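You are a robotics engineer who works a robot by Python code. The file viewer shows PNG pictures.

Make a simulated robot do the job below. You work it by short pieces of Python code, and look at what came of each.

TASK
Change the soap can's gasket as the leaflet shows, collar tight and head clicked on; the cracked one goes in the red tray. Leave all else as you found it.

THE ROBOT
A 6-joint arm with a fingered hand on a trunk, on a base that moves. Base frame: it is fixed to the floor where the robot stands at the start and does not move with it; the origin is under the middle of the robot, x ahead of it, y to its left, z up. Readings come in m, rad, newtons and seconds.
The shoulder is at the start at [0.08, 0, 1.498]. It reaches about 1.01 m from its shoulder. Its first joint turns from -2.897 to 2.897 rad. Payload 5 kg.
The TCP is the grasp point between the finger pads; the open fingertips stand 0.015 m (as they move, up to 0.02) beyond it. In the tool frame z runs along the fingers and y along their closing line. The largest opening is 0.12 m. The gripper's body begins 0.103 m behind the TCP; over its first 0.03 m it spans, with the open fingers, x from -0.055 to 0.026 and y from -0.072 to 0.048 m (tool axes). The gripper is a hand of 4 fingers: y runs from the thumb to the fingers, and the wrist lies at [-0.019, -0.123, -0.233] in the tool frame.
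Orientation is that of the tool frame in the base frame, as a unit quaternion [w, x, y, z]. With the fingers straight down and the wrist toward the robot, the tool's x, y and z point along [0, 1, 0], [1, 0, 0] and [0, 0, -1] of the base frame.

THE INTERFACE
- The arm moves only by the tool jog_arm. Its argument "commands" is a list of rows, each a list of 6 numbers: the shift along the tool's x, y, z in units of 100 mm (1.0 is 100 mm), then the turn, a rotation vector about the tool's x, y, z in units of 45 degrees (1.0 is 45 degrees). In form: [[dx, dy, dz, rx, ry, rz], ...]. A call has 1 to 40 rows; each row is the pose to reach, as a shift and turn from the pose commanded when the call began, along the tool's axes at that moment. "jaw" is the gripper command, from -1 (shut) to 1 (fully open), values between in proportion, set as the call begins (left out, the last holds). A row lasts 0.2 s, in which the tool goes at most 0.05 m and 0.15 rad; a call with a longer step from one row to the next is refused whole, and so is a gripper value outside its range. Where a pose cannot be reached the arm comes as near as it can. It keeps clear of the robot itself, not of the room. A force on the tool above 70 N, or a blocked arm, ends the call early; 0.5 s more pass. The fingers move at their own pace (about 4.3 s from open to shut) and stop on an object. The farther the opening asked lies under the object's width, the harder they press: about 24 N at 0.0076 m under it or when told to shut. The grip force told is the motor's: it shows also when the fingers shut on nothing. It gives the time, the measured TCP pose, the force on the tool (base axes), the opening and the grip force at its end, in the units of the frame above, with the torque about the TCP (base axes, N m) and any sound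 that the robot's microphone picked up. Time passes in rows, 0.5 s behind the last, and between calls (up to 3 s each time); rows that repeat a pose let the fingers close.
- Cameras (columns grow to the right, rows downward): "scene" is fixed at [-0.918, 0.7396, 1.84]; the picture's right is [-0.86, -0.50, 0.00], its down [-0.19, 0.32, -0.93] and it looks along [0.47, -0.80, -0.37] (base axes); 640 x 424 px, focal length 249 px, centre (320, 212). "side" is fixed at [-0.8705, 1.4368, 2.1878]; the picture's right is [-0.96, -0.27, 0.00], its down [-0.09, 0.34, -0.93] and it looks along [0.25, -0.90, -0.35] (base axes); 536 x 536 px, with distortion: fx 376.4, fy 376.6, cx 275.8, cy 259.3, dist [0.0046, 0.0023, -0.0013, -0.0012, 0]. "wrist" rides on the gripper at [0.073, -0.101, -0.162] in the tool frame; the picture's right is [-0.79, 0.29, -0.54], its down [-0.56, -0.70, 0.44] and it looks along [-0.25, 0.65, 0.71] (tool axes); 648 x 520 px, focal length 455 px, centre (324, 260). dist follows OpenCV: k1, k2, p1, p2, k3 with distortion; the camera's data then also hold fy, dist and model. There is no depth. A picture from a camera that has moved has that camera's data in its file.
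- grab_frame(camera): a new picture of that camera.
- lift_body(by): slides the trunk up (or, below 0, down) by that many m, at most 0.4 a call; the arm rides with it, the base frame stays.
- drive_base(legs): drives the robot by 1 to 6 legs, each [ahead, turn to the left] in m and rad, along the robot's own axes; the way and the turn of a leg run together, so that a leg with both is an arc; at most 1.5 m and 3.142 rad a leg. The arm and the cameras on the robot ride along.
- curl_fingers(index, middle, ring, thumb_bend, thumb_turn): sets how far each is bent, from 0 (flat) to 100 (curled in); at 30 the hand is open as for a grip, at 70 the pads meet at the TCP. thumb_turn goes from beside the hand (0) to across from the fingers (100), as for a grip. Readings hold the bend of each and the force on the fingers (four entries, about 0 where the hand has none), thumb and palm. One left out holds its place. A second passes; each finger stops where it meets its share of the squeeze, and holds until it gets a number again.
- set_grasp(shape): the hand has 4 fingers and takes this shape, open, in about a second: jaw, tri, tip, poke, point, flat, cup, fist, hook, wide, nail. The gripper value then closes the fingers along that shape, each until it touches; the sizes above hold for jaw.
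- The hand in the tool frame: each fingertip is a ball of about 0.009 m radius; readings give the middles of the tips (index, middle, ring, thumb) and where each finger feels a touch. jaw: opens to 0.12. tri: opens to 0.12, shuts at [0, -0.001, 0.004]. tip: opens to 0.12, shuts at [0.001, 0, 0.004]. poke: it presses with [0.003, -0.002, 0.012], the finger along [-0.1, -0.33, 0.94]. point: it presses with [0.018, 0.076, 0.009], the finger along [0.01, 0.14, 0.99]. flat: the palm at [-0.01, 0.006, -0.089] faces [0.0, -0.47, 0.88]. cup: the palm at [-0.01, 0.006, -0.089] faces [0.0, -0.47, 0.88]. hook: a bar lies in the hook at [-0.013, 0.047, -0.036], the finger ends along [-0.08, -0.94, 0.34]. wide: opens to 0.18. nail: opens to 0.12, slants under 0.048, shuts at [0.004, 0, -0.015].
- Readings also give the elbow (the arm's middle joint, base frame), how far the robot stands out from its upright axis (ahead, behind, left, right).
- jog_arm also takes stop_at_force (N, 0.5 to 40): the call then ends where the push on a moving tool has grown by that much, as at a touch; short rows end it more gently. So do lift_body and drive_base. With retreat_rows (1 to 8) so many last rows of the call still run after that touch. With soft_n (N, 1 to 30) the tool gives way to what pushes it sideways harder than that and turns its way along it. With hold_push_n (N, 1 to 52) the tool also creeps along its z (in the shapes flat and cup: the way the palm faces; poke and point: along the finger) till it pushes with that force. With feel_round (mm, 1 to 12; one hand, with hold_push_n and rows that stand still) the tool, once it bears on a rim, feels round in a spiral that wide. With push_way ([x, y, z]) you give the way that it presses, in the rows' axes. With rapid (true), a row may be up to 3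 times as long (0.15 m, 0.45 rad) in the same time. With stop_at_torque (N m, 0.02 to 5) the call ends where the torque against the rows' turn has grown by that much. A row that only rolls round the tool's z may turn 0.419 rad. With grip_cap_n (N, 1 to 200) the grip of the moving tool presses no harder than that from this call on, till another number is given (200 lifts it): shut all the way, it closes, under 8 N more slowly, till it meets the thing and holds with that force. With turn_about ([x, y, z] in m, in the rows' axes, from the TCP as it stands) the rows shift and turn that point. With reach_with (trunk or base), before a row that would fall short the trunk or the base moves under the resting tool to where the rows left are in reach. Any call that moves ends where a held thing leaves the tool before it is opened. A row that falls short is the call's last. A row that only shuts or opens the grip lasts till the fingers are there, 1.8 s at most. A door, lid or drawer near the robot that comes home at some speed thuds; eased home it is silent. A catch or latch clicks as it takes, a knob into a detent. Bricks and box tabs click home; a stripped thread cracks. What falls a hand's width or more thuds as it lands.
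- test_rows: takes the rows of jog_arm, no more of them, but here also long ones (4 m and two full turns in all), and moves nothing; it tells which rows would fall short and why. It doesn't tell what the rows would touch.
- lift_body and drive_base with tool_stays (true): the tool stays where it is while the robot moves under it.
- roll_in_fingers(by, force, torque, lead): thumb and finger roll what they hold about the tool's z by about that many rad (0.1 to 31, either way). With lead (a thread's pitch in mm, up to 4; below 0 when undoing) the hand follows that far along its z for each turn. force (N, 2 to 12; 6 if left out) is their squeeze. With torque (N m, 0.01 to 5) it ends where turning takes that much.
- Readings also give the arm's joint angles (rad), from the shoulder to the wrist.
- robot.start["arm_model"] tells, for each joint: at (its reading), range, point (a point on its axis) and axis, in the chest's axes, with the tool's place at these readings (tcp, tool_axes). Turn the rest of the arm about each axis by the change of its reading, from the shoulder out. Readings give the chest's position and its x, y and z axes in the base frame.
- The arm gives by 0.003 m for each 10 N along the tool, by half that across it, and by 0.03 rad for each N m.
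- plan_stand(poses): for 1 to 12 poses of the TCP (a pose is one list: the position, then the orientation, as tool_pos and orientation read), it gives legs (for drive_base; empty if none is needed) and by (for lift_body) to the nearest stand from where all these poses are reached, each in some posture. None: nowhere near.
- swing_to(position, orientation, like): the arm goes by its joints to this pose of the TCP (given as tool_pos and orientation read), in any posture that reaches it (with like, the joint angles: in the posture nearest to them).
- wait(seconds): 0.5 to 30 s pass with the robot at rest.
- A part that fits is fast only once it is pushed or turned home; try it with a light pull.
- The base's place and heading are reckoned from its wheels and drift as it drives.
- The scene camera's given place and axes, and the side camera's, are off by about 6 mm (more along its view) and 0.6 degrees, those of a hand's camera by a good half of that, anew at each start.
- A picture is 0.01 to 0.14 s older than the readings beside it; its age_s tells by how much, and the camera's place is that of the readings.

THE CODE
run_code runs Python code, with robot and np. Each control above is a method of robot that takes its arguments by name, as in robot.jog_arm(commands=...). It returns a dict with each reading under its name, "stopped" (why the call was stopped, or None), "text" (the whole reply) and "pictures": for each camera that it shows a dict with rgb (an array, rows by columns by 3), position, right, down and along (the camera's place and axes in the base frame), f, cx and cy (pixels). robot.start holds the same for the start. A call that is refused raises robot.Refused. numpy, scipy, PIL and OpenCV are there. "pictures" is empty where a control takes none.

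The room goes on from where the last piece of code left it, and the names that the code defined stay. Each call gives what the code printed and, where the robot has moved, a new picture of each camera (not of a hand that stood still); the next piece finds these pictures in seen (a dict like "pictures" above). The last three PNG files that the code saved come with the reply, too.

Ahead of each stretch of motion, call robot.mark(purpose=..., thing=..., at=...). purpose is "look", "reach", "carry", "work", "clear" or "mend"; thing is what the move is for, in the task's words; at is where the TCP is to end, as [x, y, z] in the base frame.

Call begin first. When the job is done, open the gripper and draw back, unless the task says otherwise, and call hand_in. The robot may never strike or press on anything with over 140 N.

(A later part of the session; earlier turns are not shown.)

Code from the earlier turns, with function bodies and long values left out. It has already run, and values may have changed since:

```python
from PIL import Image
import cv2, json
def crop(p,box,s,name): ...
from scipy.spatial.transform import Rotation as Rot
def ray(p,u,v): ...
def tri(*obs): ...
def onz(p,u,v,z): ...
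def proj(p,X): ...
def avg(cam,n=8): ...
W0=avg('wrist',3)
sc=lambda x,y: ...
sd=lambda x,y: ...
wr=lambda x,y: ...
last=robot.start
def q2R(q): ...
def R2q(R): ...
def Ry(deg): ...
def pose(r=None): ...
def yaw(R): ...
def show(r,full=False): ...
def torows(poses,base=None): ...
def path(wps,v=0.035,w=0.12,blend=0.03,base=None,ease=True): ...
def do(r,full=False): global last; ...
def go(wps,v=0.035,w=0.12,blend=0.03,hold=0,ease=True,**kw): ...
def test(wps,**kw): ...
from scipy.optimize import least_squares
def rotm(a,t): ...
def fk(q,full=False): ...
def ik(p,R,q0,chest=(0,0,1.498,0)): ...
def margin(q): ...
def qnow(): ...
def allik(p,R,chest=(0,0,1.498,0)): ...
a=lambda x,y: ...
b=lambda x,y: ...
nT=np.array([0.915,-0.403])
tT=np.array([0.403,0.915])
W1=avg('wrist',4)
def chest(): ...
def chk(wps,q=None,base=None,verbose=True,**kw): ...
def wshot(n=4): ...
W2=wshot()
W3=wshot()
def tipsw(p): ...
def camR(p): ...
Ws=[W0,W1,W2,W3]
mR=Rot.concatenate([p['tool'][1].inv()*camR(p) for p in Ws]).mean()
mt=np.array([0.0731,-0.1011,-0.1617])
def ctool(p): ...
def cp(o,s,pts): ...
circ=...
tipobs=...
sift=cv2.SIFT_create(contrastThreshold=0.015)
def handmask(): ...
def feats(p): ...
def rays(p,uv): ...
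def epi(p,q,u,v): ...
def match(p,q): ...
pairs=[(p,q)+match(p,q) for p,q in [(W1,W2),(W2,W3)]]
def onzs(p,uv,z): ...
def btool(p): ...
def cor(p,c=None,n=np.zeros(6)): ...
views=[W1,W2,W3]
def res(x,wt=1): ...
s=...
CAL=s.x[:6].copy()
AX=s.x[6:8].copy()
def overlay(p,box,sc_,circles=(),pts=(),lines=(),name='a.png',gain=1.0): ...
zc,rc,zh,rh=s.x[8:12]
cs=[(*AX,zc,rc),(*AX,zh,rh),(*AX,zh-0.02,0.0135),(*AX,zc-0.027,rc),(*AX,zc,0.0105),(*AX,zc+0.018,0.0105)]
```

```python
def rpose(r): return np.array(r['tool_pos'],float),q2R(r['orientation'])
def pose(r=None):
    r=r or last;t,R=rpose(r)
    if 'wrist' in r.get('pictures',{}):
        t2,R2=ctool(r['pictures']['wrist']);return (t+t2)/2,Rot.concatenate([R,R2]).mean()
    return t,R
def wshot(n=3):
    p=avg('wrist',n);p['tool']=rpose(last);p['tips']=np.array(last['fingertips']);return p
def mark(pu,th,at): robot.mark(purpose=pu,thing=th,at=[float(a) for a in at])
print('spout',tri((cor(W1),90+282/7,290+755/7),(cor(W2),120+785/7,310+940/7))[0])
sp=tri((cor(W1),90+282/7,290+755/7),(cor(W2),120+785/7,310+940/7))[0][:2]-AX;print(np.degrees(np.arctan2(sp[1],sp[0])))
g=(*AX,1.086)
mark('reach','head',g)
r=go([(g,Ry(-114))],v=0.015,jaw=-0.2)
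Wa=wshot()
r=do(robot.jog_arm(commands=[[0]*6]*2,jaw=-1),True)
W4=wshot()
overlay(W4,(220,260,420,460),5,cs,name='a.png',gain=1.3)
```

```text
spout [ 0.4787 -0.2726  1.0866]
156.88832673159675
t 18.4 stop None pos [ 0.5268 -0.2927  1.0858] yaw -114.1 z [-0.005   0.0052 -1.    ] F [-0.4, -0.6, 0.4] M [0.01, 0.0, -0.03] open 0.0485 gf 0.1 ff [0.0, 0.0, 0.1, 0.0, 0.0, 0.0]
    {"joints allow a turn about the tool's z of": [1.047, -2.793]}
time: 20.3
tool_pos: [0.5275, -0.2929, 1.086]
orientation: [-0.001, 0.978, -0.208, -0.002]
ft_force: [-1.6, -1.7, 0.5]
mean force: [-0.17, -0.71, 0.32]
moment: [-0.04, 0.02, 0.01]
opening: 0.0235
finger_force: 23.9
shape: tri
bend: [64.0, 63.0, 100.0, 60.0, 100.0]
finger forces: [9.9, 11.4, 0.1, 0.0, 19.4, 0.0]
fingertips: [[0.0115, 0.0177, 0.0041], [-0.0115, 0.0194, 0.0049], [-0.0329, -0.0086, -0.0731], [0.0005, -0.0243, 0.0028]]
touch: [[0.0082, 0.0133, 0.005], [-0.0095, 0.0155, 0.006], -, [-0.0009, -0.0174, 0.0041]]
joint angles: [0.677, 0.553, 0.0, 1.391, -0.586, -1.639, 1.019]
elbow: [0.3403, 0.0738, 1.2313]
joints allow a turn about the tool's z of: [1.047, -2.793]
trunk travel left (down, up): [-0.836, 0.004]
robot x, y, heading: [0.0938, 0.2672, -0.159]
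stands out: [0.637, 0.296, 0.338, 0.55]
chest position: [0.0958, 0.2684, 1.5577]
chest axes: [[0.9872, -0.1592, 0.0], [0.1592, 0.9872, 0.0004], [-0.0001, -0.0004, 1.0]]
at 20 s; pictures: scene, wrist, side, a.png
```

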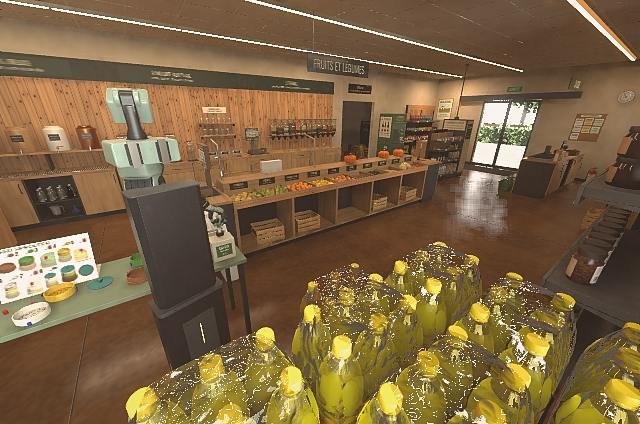

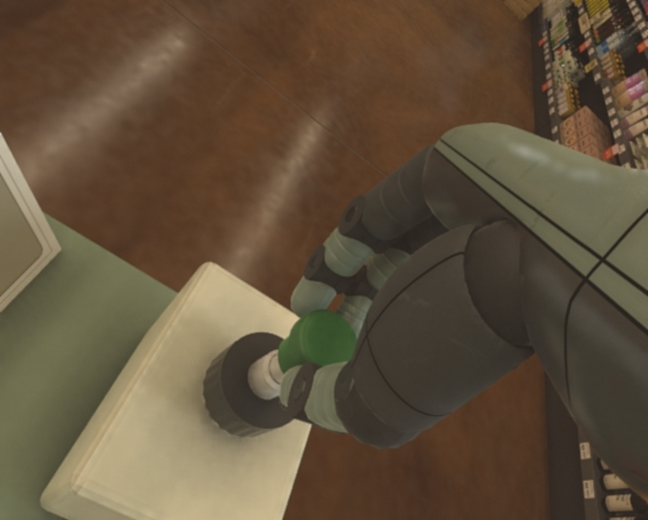

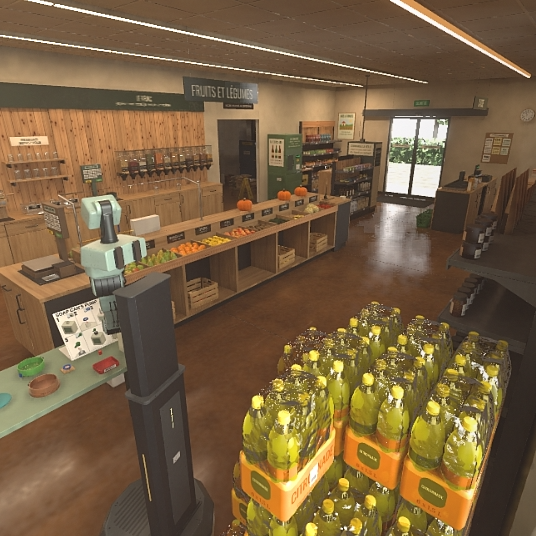

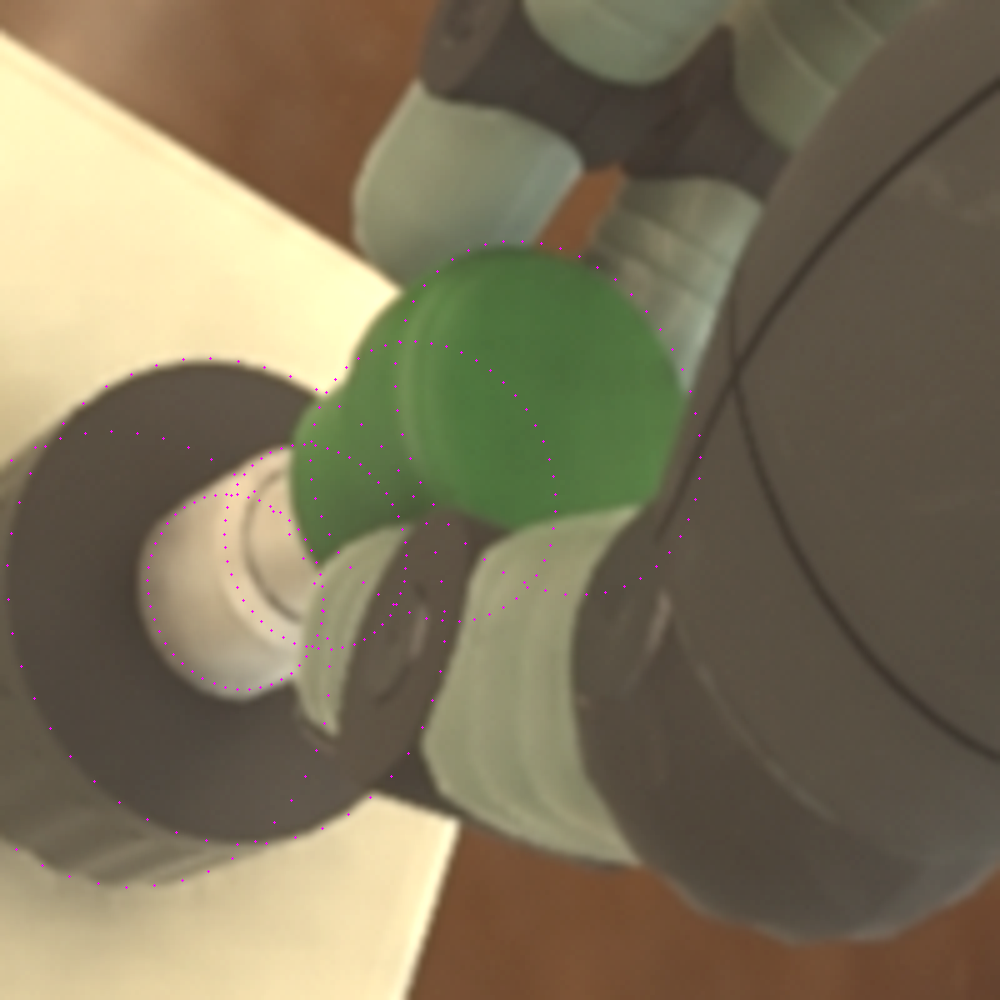

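```python
headgrip=pose();headtips=np.array(last['fingertips']);print(headgrip[0])
p,R=pose()
mark('work','head',p+[0,0,0.03])
r=go([(p+[0,0,0.03],R)],v=0.005,stop_at_force=24)
print(r['text'])
W5=wshot()
overlay(W5,(180,260,400,460),5,cs,name='a.png',gain=1.2)
```

```text
[ 0.5275 -0.2929  1.086 ]
t 22.2 stop None pos [ 0.5268 -0.2928  1.1152] yaw -114.0 z [-0.0031  0.0047 -1.    ] F [0.0, -0.5, 0.7] M [-0.02, 0.02, -0.02] open 0.0211 gf 23.4 ff [11.4, 13.2, 0.1, 0.1, 21.8, 0.0]
    {'touch': [[0.0072, 0.012, 0.0061], [-0.0094, 0.0149, 0.0055], None, [0.0, -0.017, 0.0032]], "joints allow a turn about the tool's z of": [1.222, -2.793], 'heard': 'pop'}
time: 22.2
tool_pos: [0.5268, -0.2928, 1.1152]
orientation: [-0.002, 0.978, -0.208, -0.002]
ft_force: [0.0, -0.5, 0.7]
moment: [-0.02, 0.02, -0.02]
opening: 0.0211
finger_force: 23.4
shape: tri
bend: [64.0, 62.0, 100.0, 60.0, 100.0]
finger forces: [11.4, 13.2, 0.1, 0.1, 21.8, 0.0]
fingertips: [[0.0113, 0.0172, 0.0051], [-0.0106, 0.0194, 0.0048], [-0.0326, -0.0042, -0.078], [0.0, -0.0233, 0.0034]]
touch: [[0.0072, 0.012, 0.0061], [-0.0094, 0.0149, 0.0055], -, [0.0, -0.017, 0.0032]]
joint angles: [0.677, 0.576, 0.0, 1.443, -0.59, -1.702, 0.977]
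elbow: [0.3465, 0.0679, 1.2396]
joints allow a turn about the tool's z of: [1.222, -2.793]
trunk travel left (down, up): [-0.836, 0.004]
robot x, y, heading: [0.0938, 0.2672, -0.159]
stands out: [0.637, 0.296, 0.338, 0.55]
chest position: [0.096, 0.2685, 1.5577]
chest axes: [[0.9873, -0.1591, -0.0001], [0.1591, 0.9873, 0.0003], [0.0001, -0.0003, 1.0]]
heard: pop
at 22 s; pictures: scene, wrist, side, a.png
```

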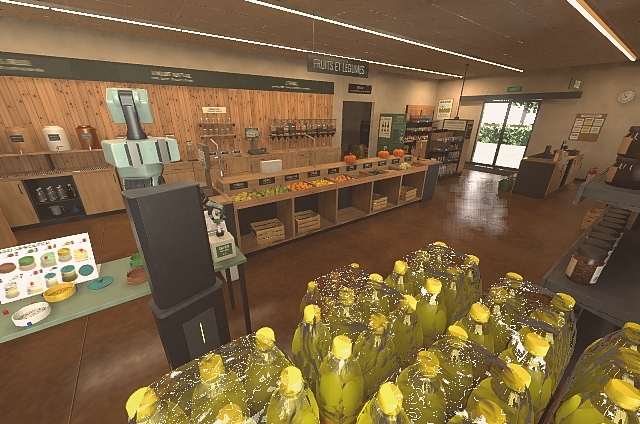

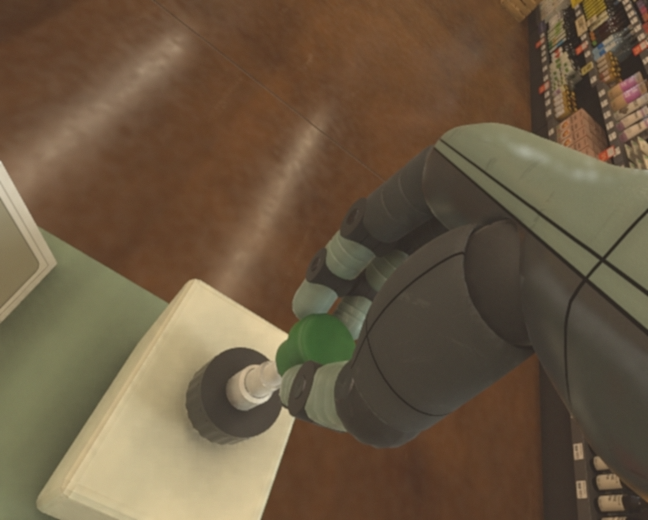

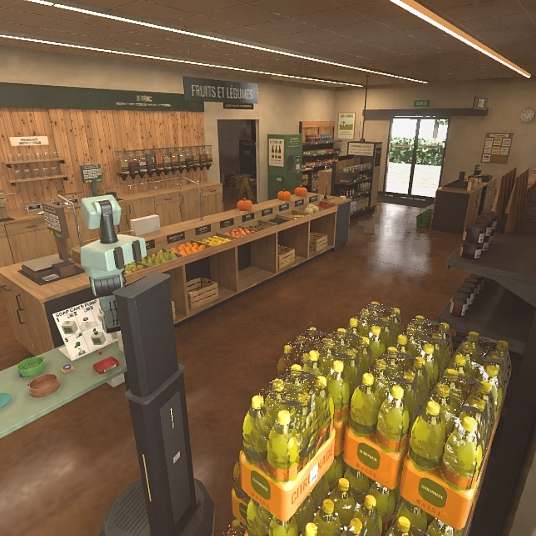

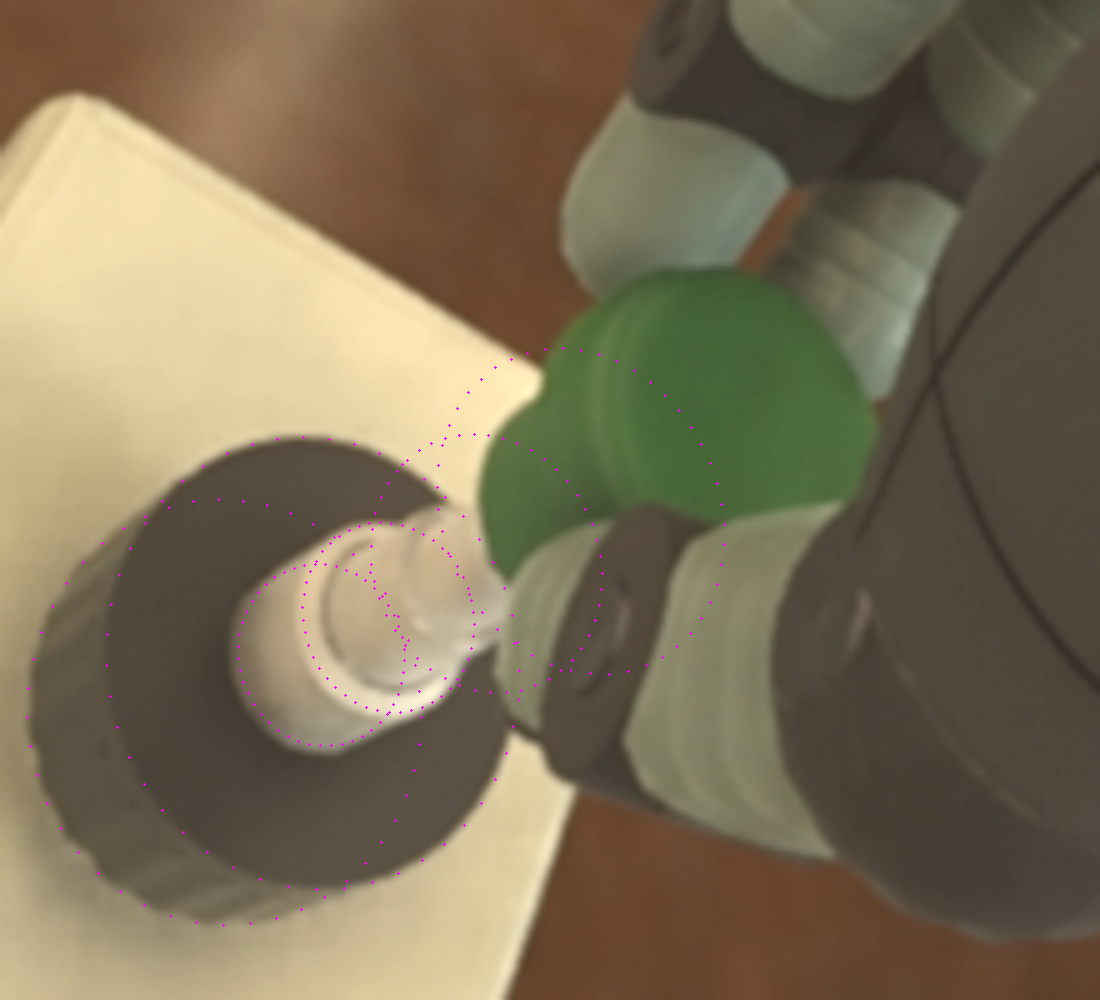

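```python
def NT(n,t,z): return np.r_[n*nT+t*tT,z]
def tnt(X): return np.array([X[:2]@nT,X[:2]@tT,X[2]])
p,R=pose()
wps=[(p+[0,0,0.025],R),((0.535,-0.15,1.12),Ry(-75)),(NT(0.50,0.26,0.99),Ry(-30))]
chk(wps)
mark('carry','head',NT(0.49,0.29,0.86))
r=go(wps,blend=0.02)
W6=wshot()
```

```text
rows 15 min margin 0.27 q end [ 0.4133 -0.1221  2.0244  0.0315 -1.2574 -0.0492]
t 25.6 stop None pos [0.5634 0.0347 0.9899] yaw -30.0 z [ 0.0013 -0.0062 -1.    ] F [-0.4, 0.7, -0.2] M [0.01, -0.01, -0.01] open 0.0216 gf 24.3 ff [10.2, 12.3, 0.0, 0.0, 21.3, 0.1]
    {'touch': [[0.007, 0.0116, 0.0059], [-0.0099, 0.0147, 0.0059], None, [-0.0011, -0.0171, 0.0038]], "joints allow a turn about the tool's z of": [1.571, -1.745]}
at 26 s; pictures: scene, wrist, side
```

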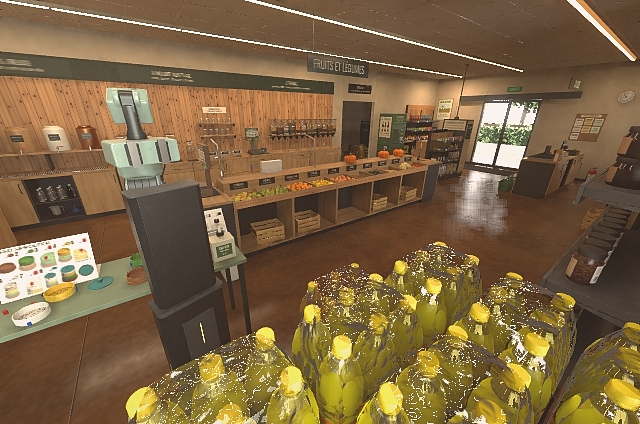

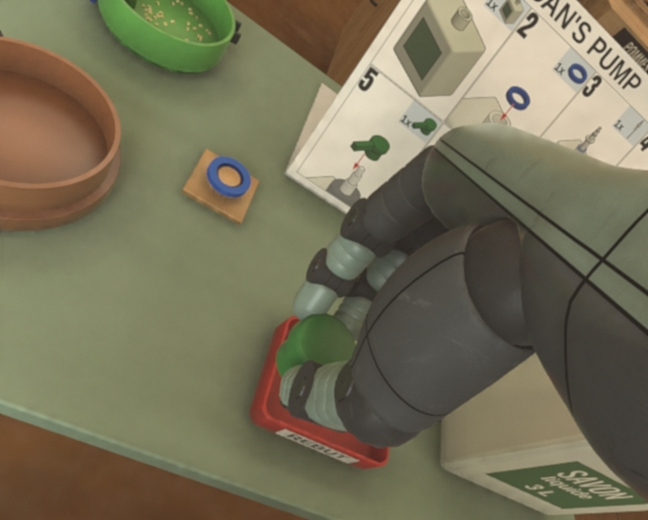

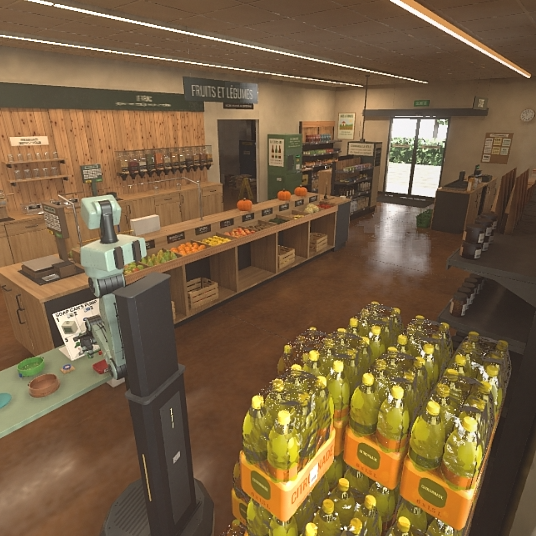

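```python
print('leaf BL',tri((cor(W1),37,142),(cor(W6),286,174)))
print('can FL bottom',tri((cor(W1),27/3.5,220+662/3.5),(cor(W6),441,467)))
print('can FR bottom?',tri((cor(W1),428/3.5,220+1024/3.5),(cor(W6),538,515)))
def topmap(ps,z,name='a.png',n0=0.38,n1=0.95,t0=-0.22,t1=0.6,s=1500):
    tt,nn=np.meshgrid(np.arange(t1,t0,-1/s),np.arange(n1,n0,-1/s))
    X=np.stack([nn*nT[0]+tt*tT[0],nn*nT[1]+tt*tT[1],np.full_like(nn,z)],-1)
    out=np.zeros(nn.shape+(3,),np.uint8)
    for p in ps:
        q=cor(p);uv=(proj(q,X)-0.5).astype(np.float32)
        m=(cv2.remap(handmask(),uv[...,0],uv[...,1],cv2.INTER_NEAREST)>0)&((X-q['position'])@q['along']>0)
        out[m]=cv2.remap(p['rgb'],uv[...,0],uv[...,1],cv2.INTER_CUBIC)[m]
    for t in np.arange(np.ceil(t0*20)/20,t1,0.05):
        x=int((t1-t)*s);cv2.putText(out,'%.2f'%t,(x-15,12),0,0.4,(255,255,0))
        for n in np.arange(np.ceil(n0*20)/20,n1,0.05): cv2.drawMarker(out,(x,int((n1-n)*s)),(255,255,255),cv2.MARKER_CROSS,6)
    for n in np.arange(np.ceil(n0*20)/20,n1,0.05): cv2.putText(out,'%.2f'%n,(0,int((n1-n)*s)),0,0.4,(255,255,0))
    Image.fromarray(out).save(name)
topmap([W1,W6],0.838)
crop(W6,(170,135,275,235),9,'b.png')
```

```text
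leaf BL (array([ 0.8132, -0.0722,  0.8206]), [0.0003433406521461807, 0.0003433406521464765])
can FL bottom (array([ 0.5068, -0.2021,  0.8189]), [4.8300311648723824e-05, 4.830031164856984e-05])
can FR bottom? (array([ 0.4465, -0.3441,  0.8068]), [0.0010263545171998569, 0.0010263545171998014])
at 26 s; pictures: a.png, b.png
```

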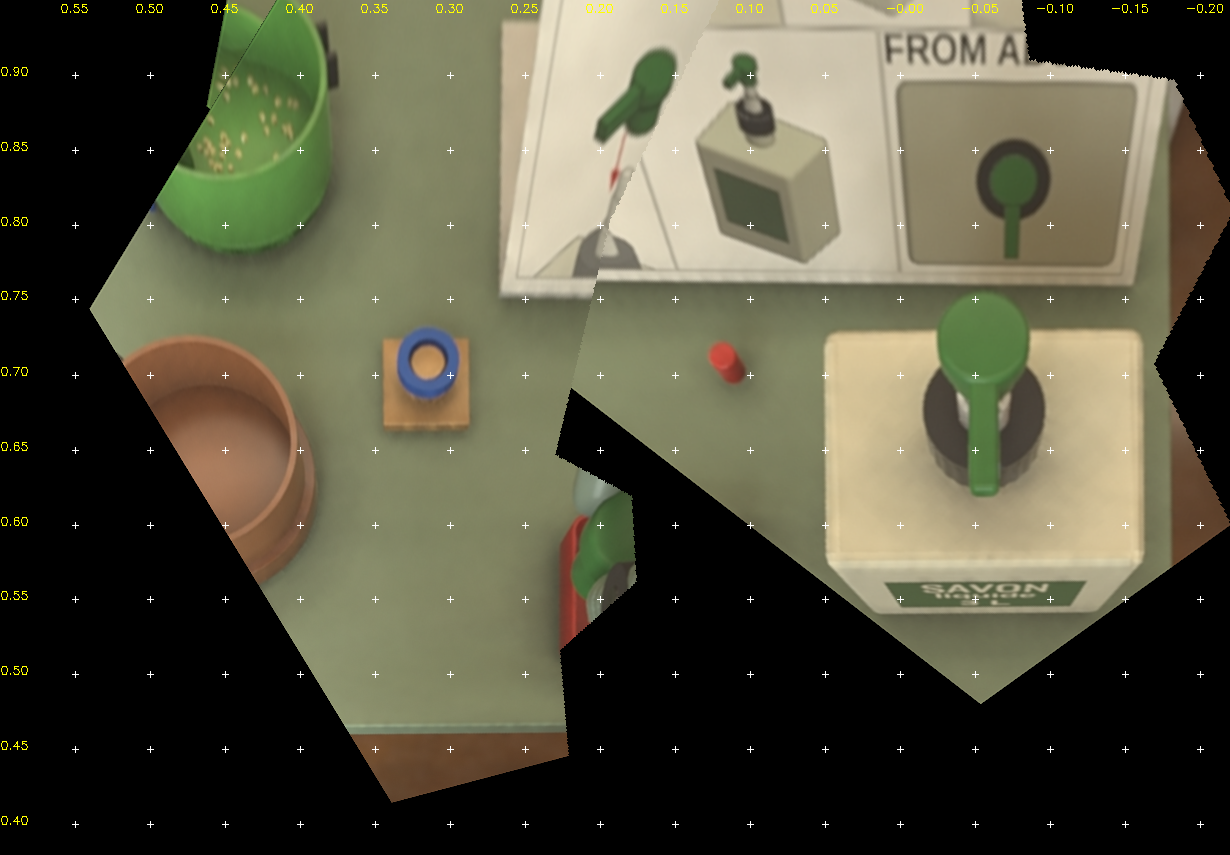

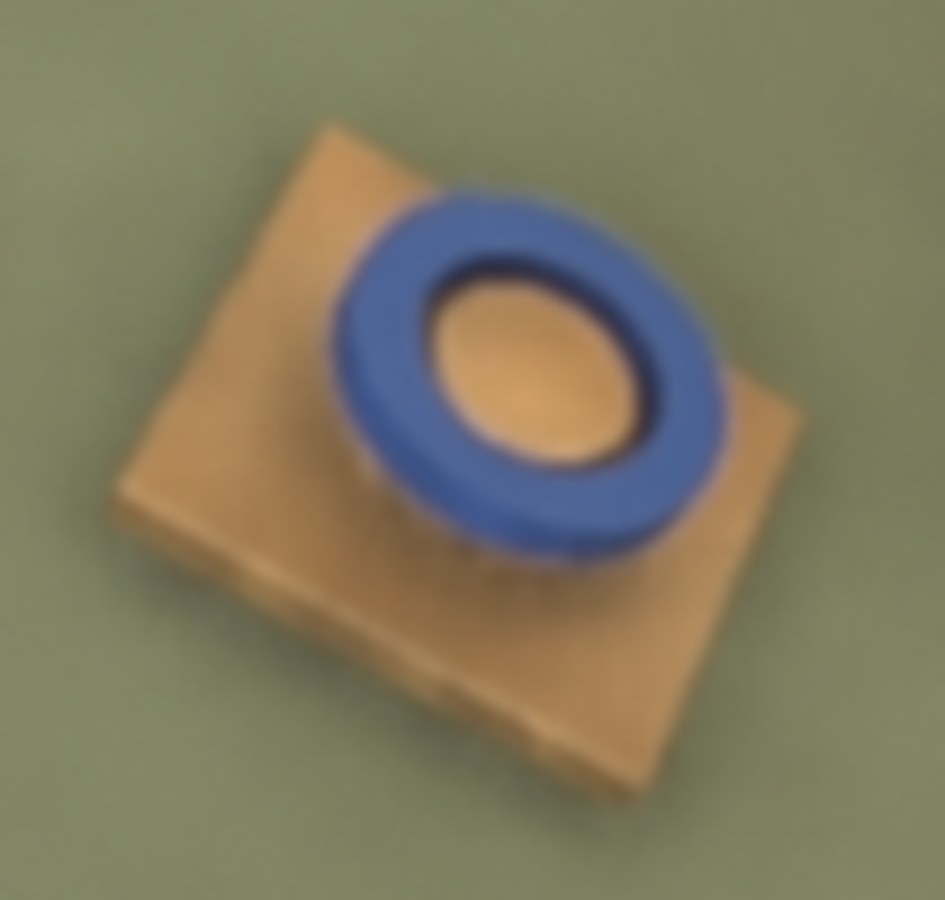

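```python
hp=NT(0.52,0.385,0.836)
mark('carry','head',hp)
chk([(hp+[0,0,0.06],Ry(-45)),(hp+[0,0,0.0],Ry(-45))])
r=go([(hp+[0,0,0.07],Ry(-45)),(hp+[0,0,0.03],Ry(-45))],blend=0.03)
W7=wshot()
topmap([W1,W6,W7],0.82)
u,v=match(W6,W7)
for a_,b_ in zip(u,v):
    X,e=tri((cor(W6),*a_),(cor(W7),*b_))
    if X[2]<0.87 and X[2]>0.7: print(a_,tnt(X),round(e[0],4))
```

```text
rows 9 min margin 0.56 q end [-0.0466 -0.033   1.4793 -0.4717 -0.9686  0.8476]
t 27.5 stop None pos [0.6299 0.1442 0.8661] yaw -45.1 z [-0.0023  0.0055 -1.    ] F [1.0, -0.5, -0.4] M [-0.03, -0.03, -0.01] open 0.0216 gf 24.3 ff [9.5, 12.6, 0.0, 0.1, 21.4, 0.0]
    {'touch': [[0.0068, 0.0119, 0.0056], [-0.0101, 0.0139, 0.0071], None, [-0.0008, -0.0165, 0.0037]], "joints allow a turn about the tool's z of": [2.269, -3.491]}
[297.3663 171.6376] [0.7722 0.2531 0.8306] 0.0017
[299.7622 171.669 ] [0.7731 0.251  0.832 ] 0.0014
[350.9149 170.0268] [0.7889 0.2058 0.8597] 0.0014
[352.6903 165.0745] [0.7921 0.2074 0.8645] 0.0011
[356.1499 165.2379] [0.7925 0.2042 0.8663] 0.0014
[356.4204 161.1962] [0.7949 0.2062 0.8688] 0.0016
[359.2119 167.327 ] [0.793  0.1996 0.8655] 0.0017
[360.1208 164.2156] [0.7944 0.2011 0.8688] 0.0015
[361.9598 168.7686] [0.793  0.1965 0.8665] 0.0013
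at 27 s; pictures: scene, wrist, side, a.png
```

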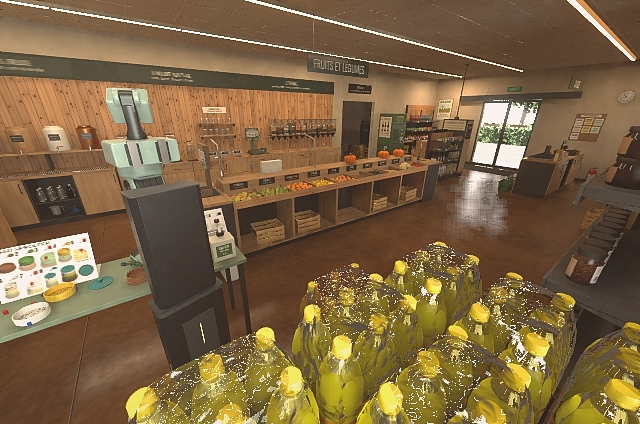

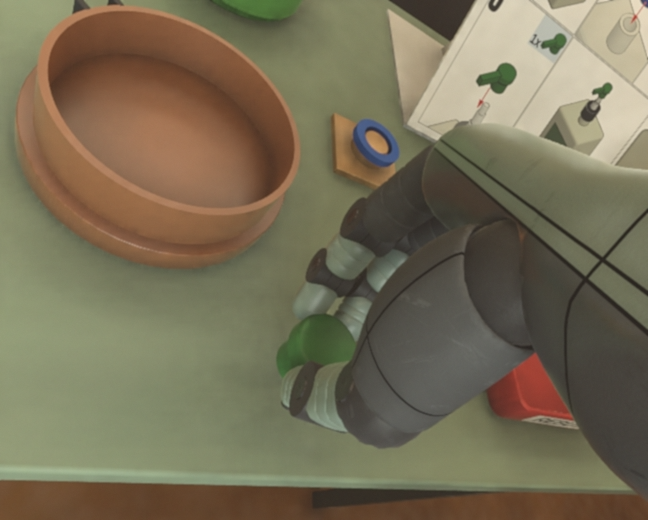

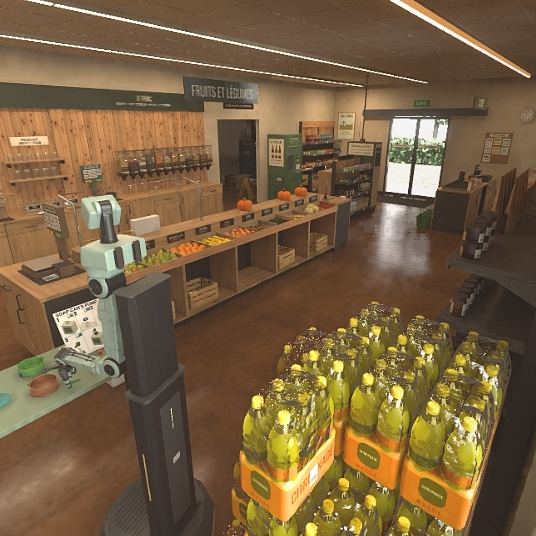

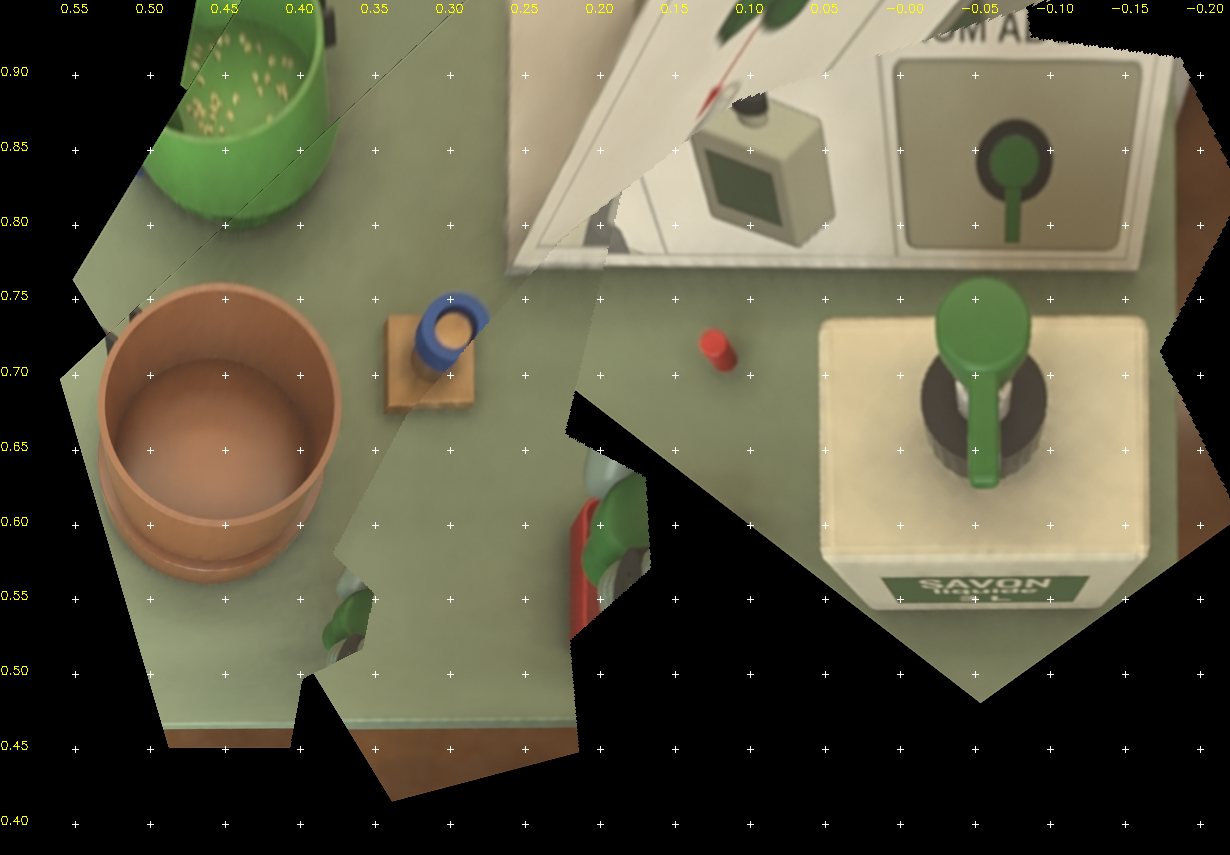

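```python
p,R=pose()
r=go([((hp[0],hp[1],0.826),Ry(-45))],v=0.004,stop_at_force=2.5)
print(r['text'])
W8=wshot();crop(W8,(220,260,420,460),5,'a.png')
```

```text
t 29.7 stop stopped in row 8: the force on the tool changed by as much as was asked; the commanded pose now lies on the row's line, as far along as the tool got pos [0.6324 0.143  0.8466] yaw -45.1 z [-0.0004  0.0063 -1.    ] F [-0.6, 0.2, -0.7] M [-0.02, 0.0, -0.01] open 0.0217 gf 24.1 ff [9.5, 13.1, 0.0, 0.0, 22.0, 0.0]
    {'touch': [[0.0077, 0.0111, 0.0054], [-0.01, 0.0139, 0.0051], None, [-0.0017, -0.0171, 0.0041]], "joints allow a turn about the tool's z of": [2.094, -2.967], 'stopped in row 8': "the force on the tool changed by as much as was asked; the commanded pose now lies on the row's line, as far along as the tool got"}
time: 29.7
tool_pos: [0.6324, 0.143, 0.8466]
orientation: [-0.003, 0.924, 0.382, 0.001]
ft_force: [-0.6, 0.2, -0.7]
moment: [-0.02, 0.0, -0.01]
opening: 0.0217
finger_force: 24.1
shape: tri
bend: [65.0, 63.0, 100.0, 60.0, 100.0]
finger forces: [9.5, 13.1, 0.0, 0.0, 22.0, 0.0]
fingertips: [[0.0113, 0.0172, 0.0051], [-0.0121, 0.0188, 0.0051], [-0.0326, -0.0042, -0.078], [-0.001, -0.0242, 0.0027]]
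touch: [[0.0077, 0.0111, 0.0054], [-0.01, 0.0139, 0.0051], -, [-0.0017, -0.0171, 0.0041]]
joint angles: [-0.049, -0.038, 0.0, 1.518, -0.457, -1.0, 0.831]
elbow: [0.1962, 0.2562, 1.1515]
joints allow a turn about the tool's z of: [2.094, -2.967]
trunk travel left (down, up): [-0.837, 0.003]
robot x, y, heading: [0.0938, 0.2672, -0.159]
stands out: [0.604, 0.296, 0.338, 0.338]
chest position: [0.0961, 0.2689, 1.5576]
chest axes: [[0.9873, -0.1591, -0.0001], [0.1591, 0.9873, 0.0], [0.0001, -0.0001, 1.0]]
stopped in row 8: the force on the tool changed by as much as was asked; the commanded pose now lies on the row's line, as far along as the tool got
at 30 s; pictures: scene, wrist, side, a.png
```

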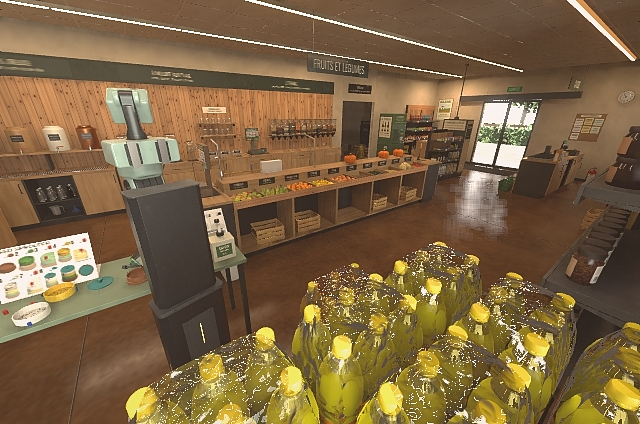

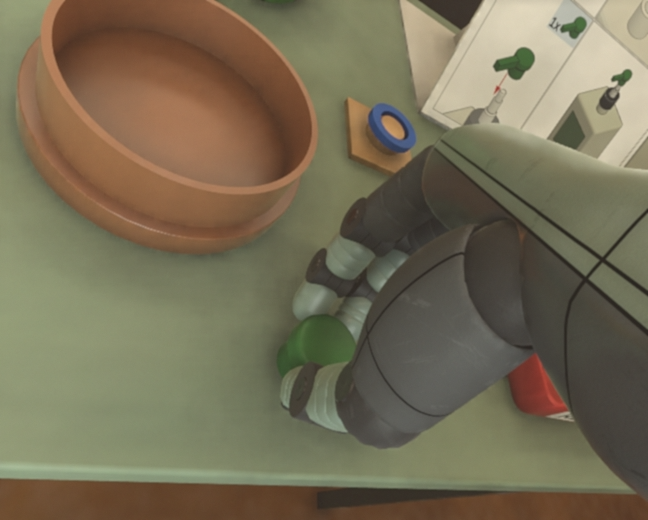

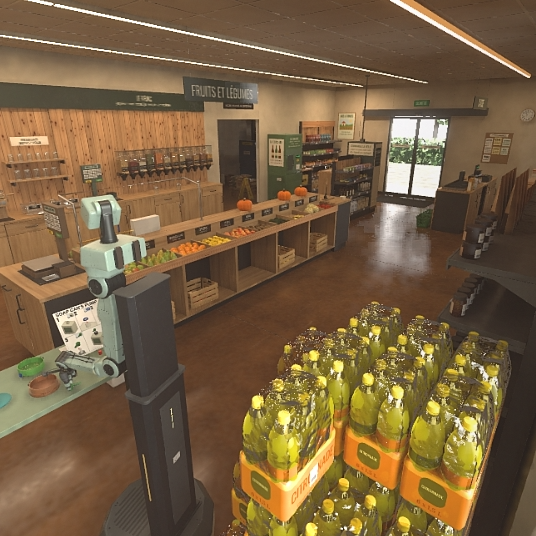

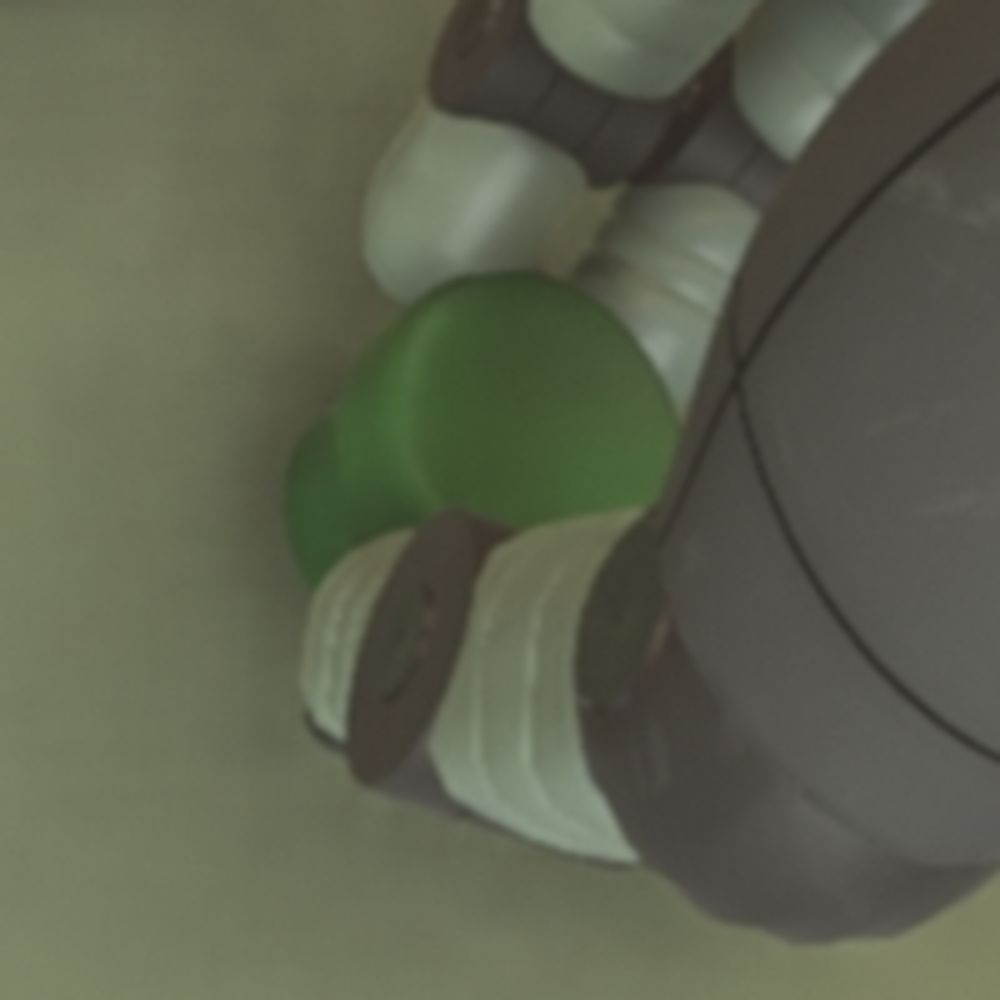

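```python
print(tri((cor(W6),322.5,83.5),(cor(W7),387.5,9)))
print(tri((cor(W6),170+330/9,135+120/9),(cor(W7),334,113),(cor(W8),348,97)))
print(tri((cor(W6),170+105/9,135+510/9),(cor(W7),334,172),(cor(W8),348,157)))
print(tri((cor(W6),286,174.5),(cor(W7),405,127),(cor(W8),420,115),(cor(W1),37,142)))
crop(W8,(335,80,445,190),8,'a.png');crop(W7,(320,90,430,200),8,'b.png')
```

```text
(array([ 0.9869, -0.1512,  0.8195]), [0.0013822864009638784, 0.0013822864009636465])
(array([0.8122, 0.0183, 0.8241]), [0.0019332078400045112, 0.0014918809461808152, 0.0004678695716330179])
(array([0.758 , 0.0419, 0.8199]), [0.0016912768379295715, 0.0014762654696024678, 0.0003875838967208199])
(array([ 0.811 , -0.0724,  0.82  ]), [0.0012916644724173454, 0.0019080629464860626, 0.0019065081049826993, 0.002488442385990957])
at 30 s; pictures: a.png, b.png
```

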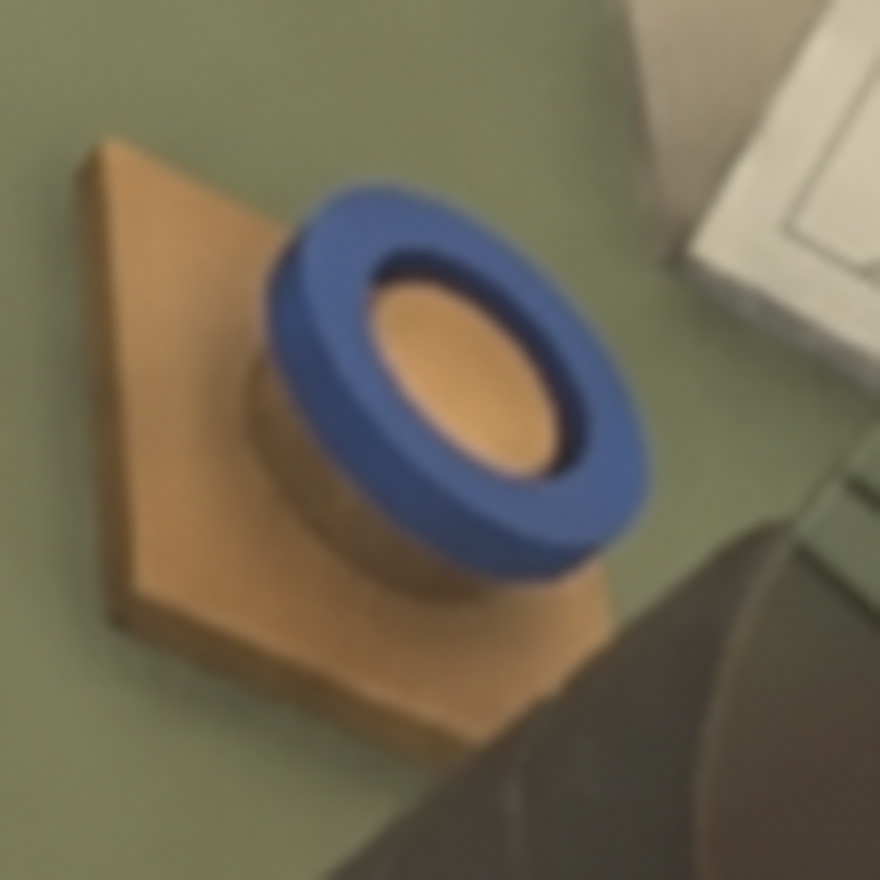

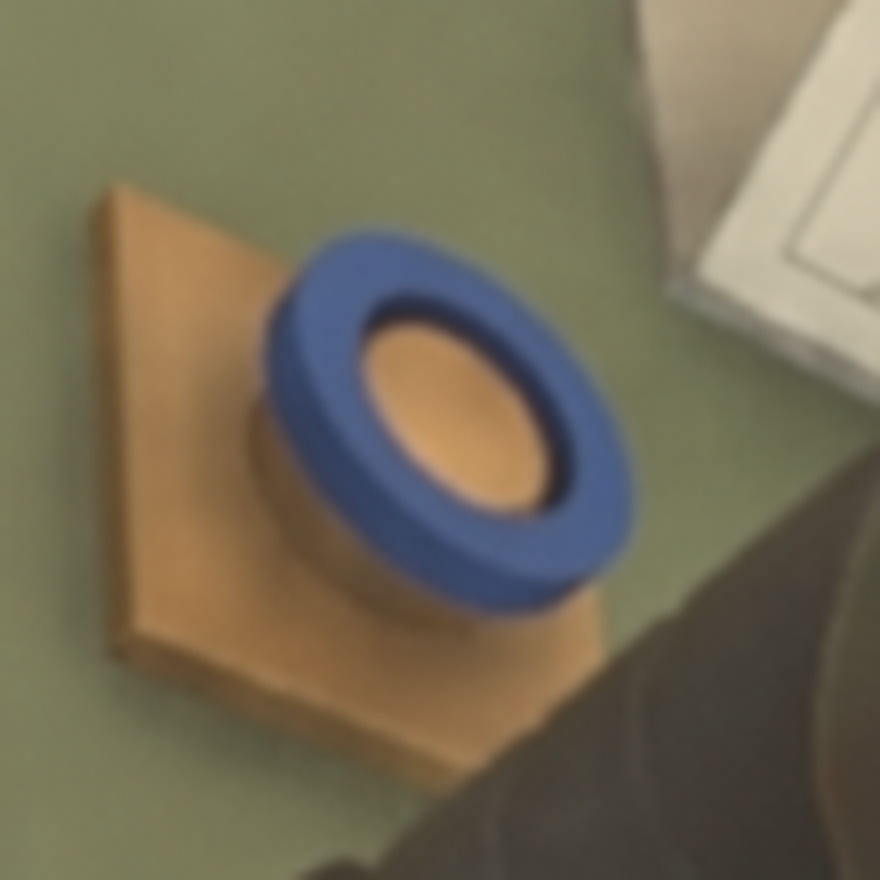

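```python
ims=[np.array(Image.fromarray(p['rgb']).crop((265,295,375,385)).resize((550,450),Image.BICUBIC)) for p in (W4,W5,W6,W7,W8,Wa)]
Image.fromarray(np.clip(np.vstack([np.hstack(ims[:3]),np.hstack(ims[3:])])*1.5,0,255).astype(np.uint8)).save('a.png')
D=avg('side',6);crop(D,(40,345,100,405),16,'b.png')
S=avg('scene',6);crop(S,(115,250,165,300),16,'c.png')
```

```text
at 30 s; pictures: a.png, b.png, c.png
```

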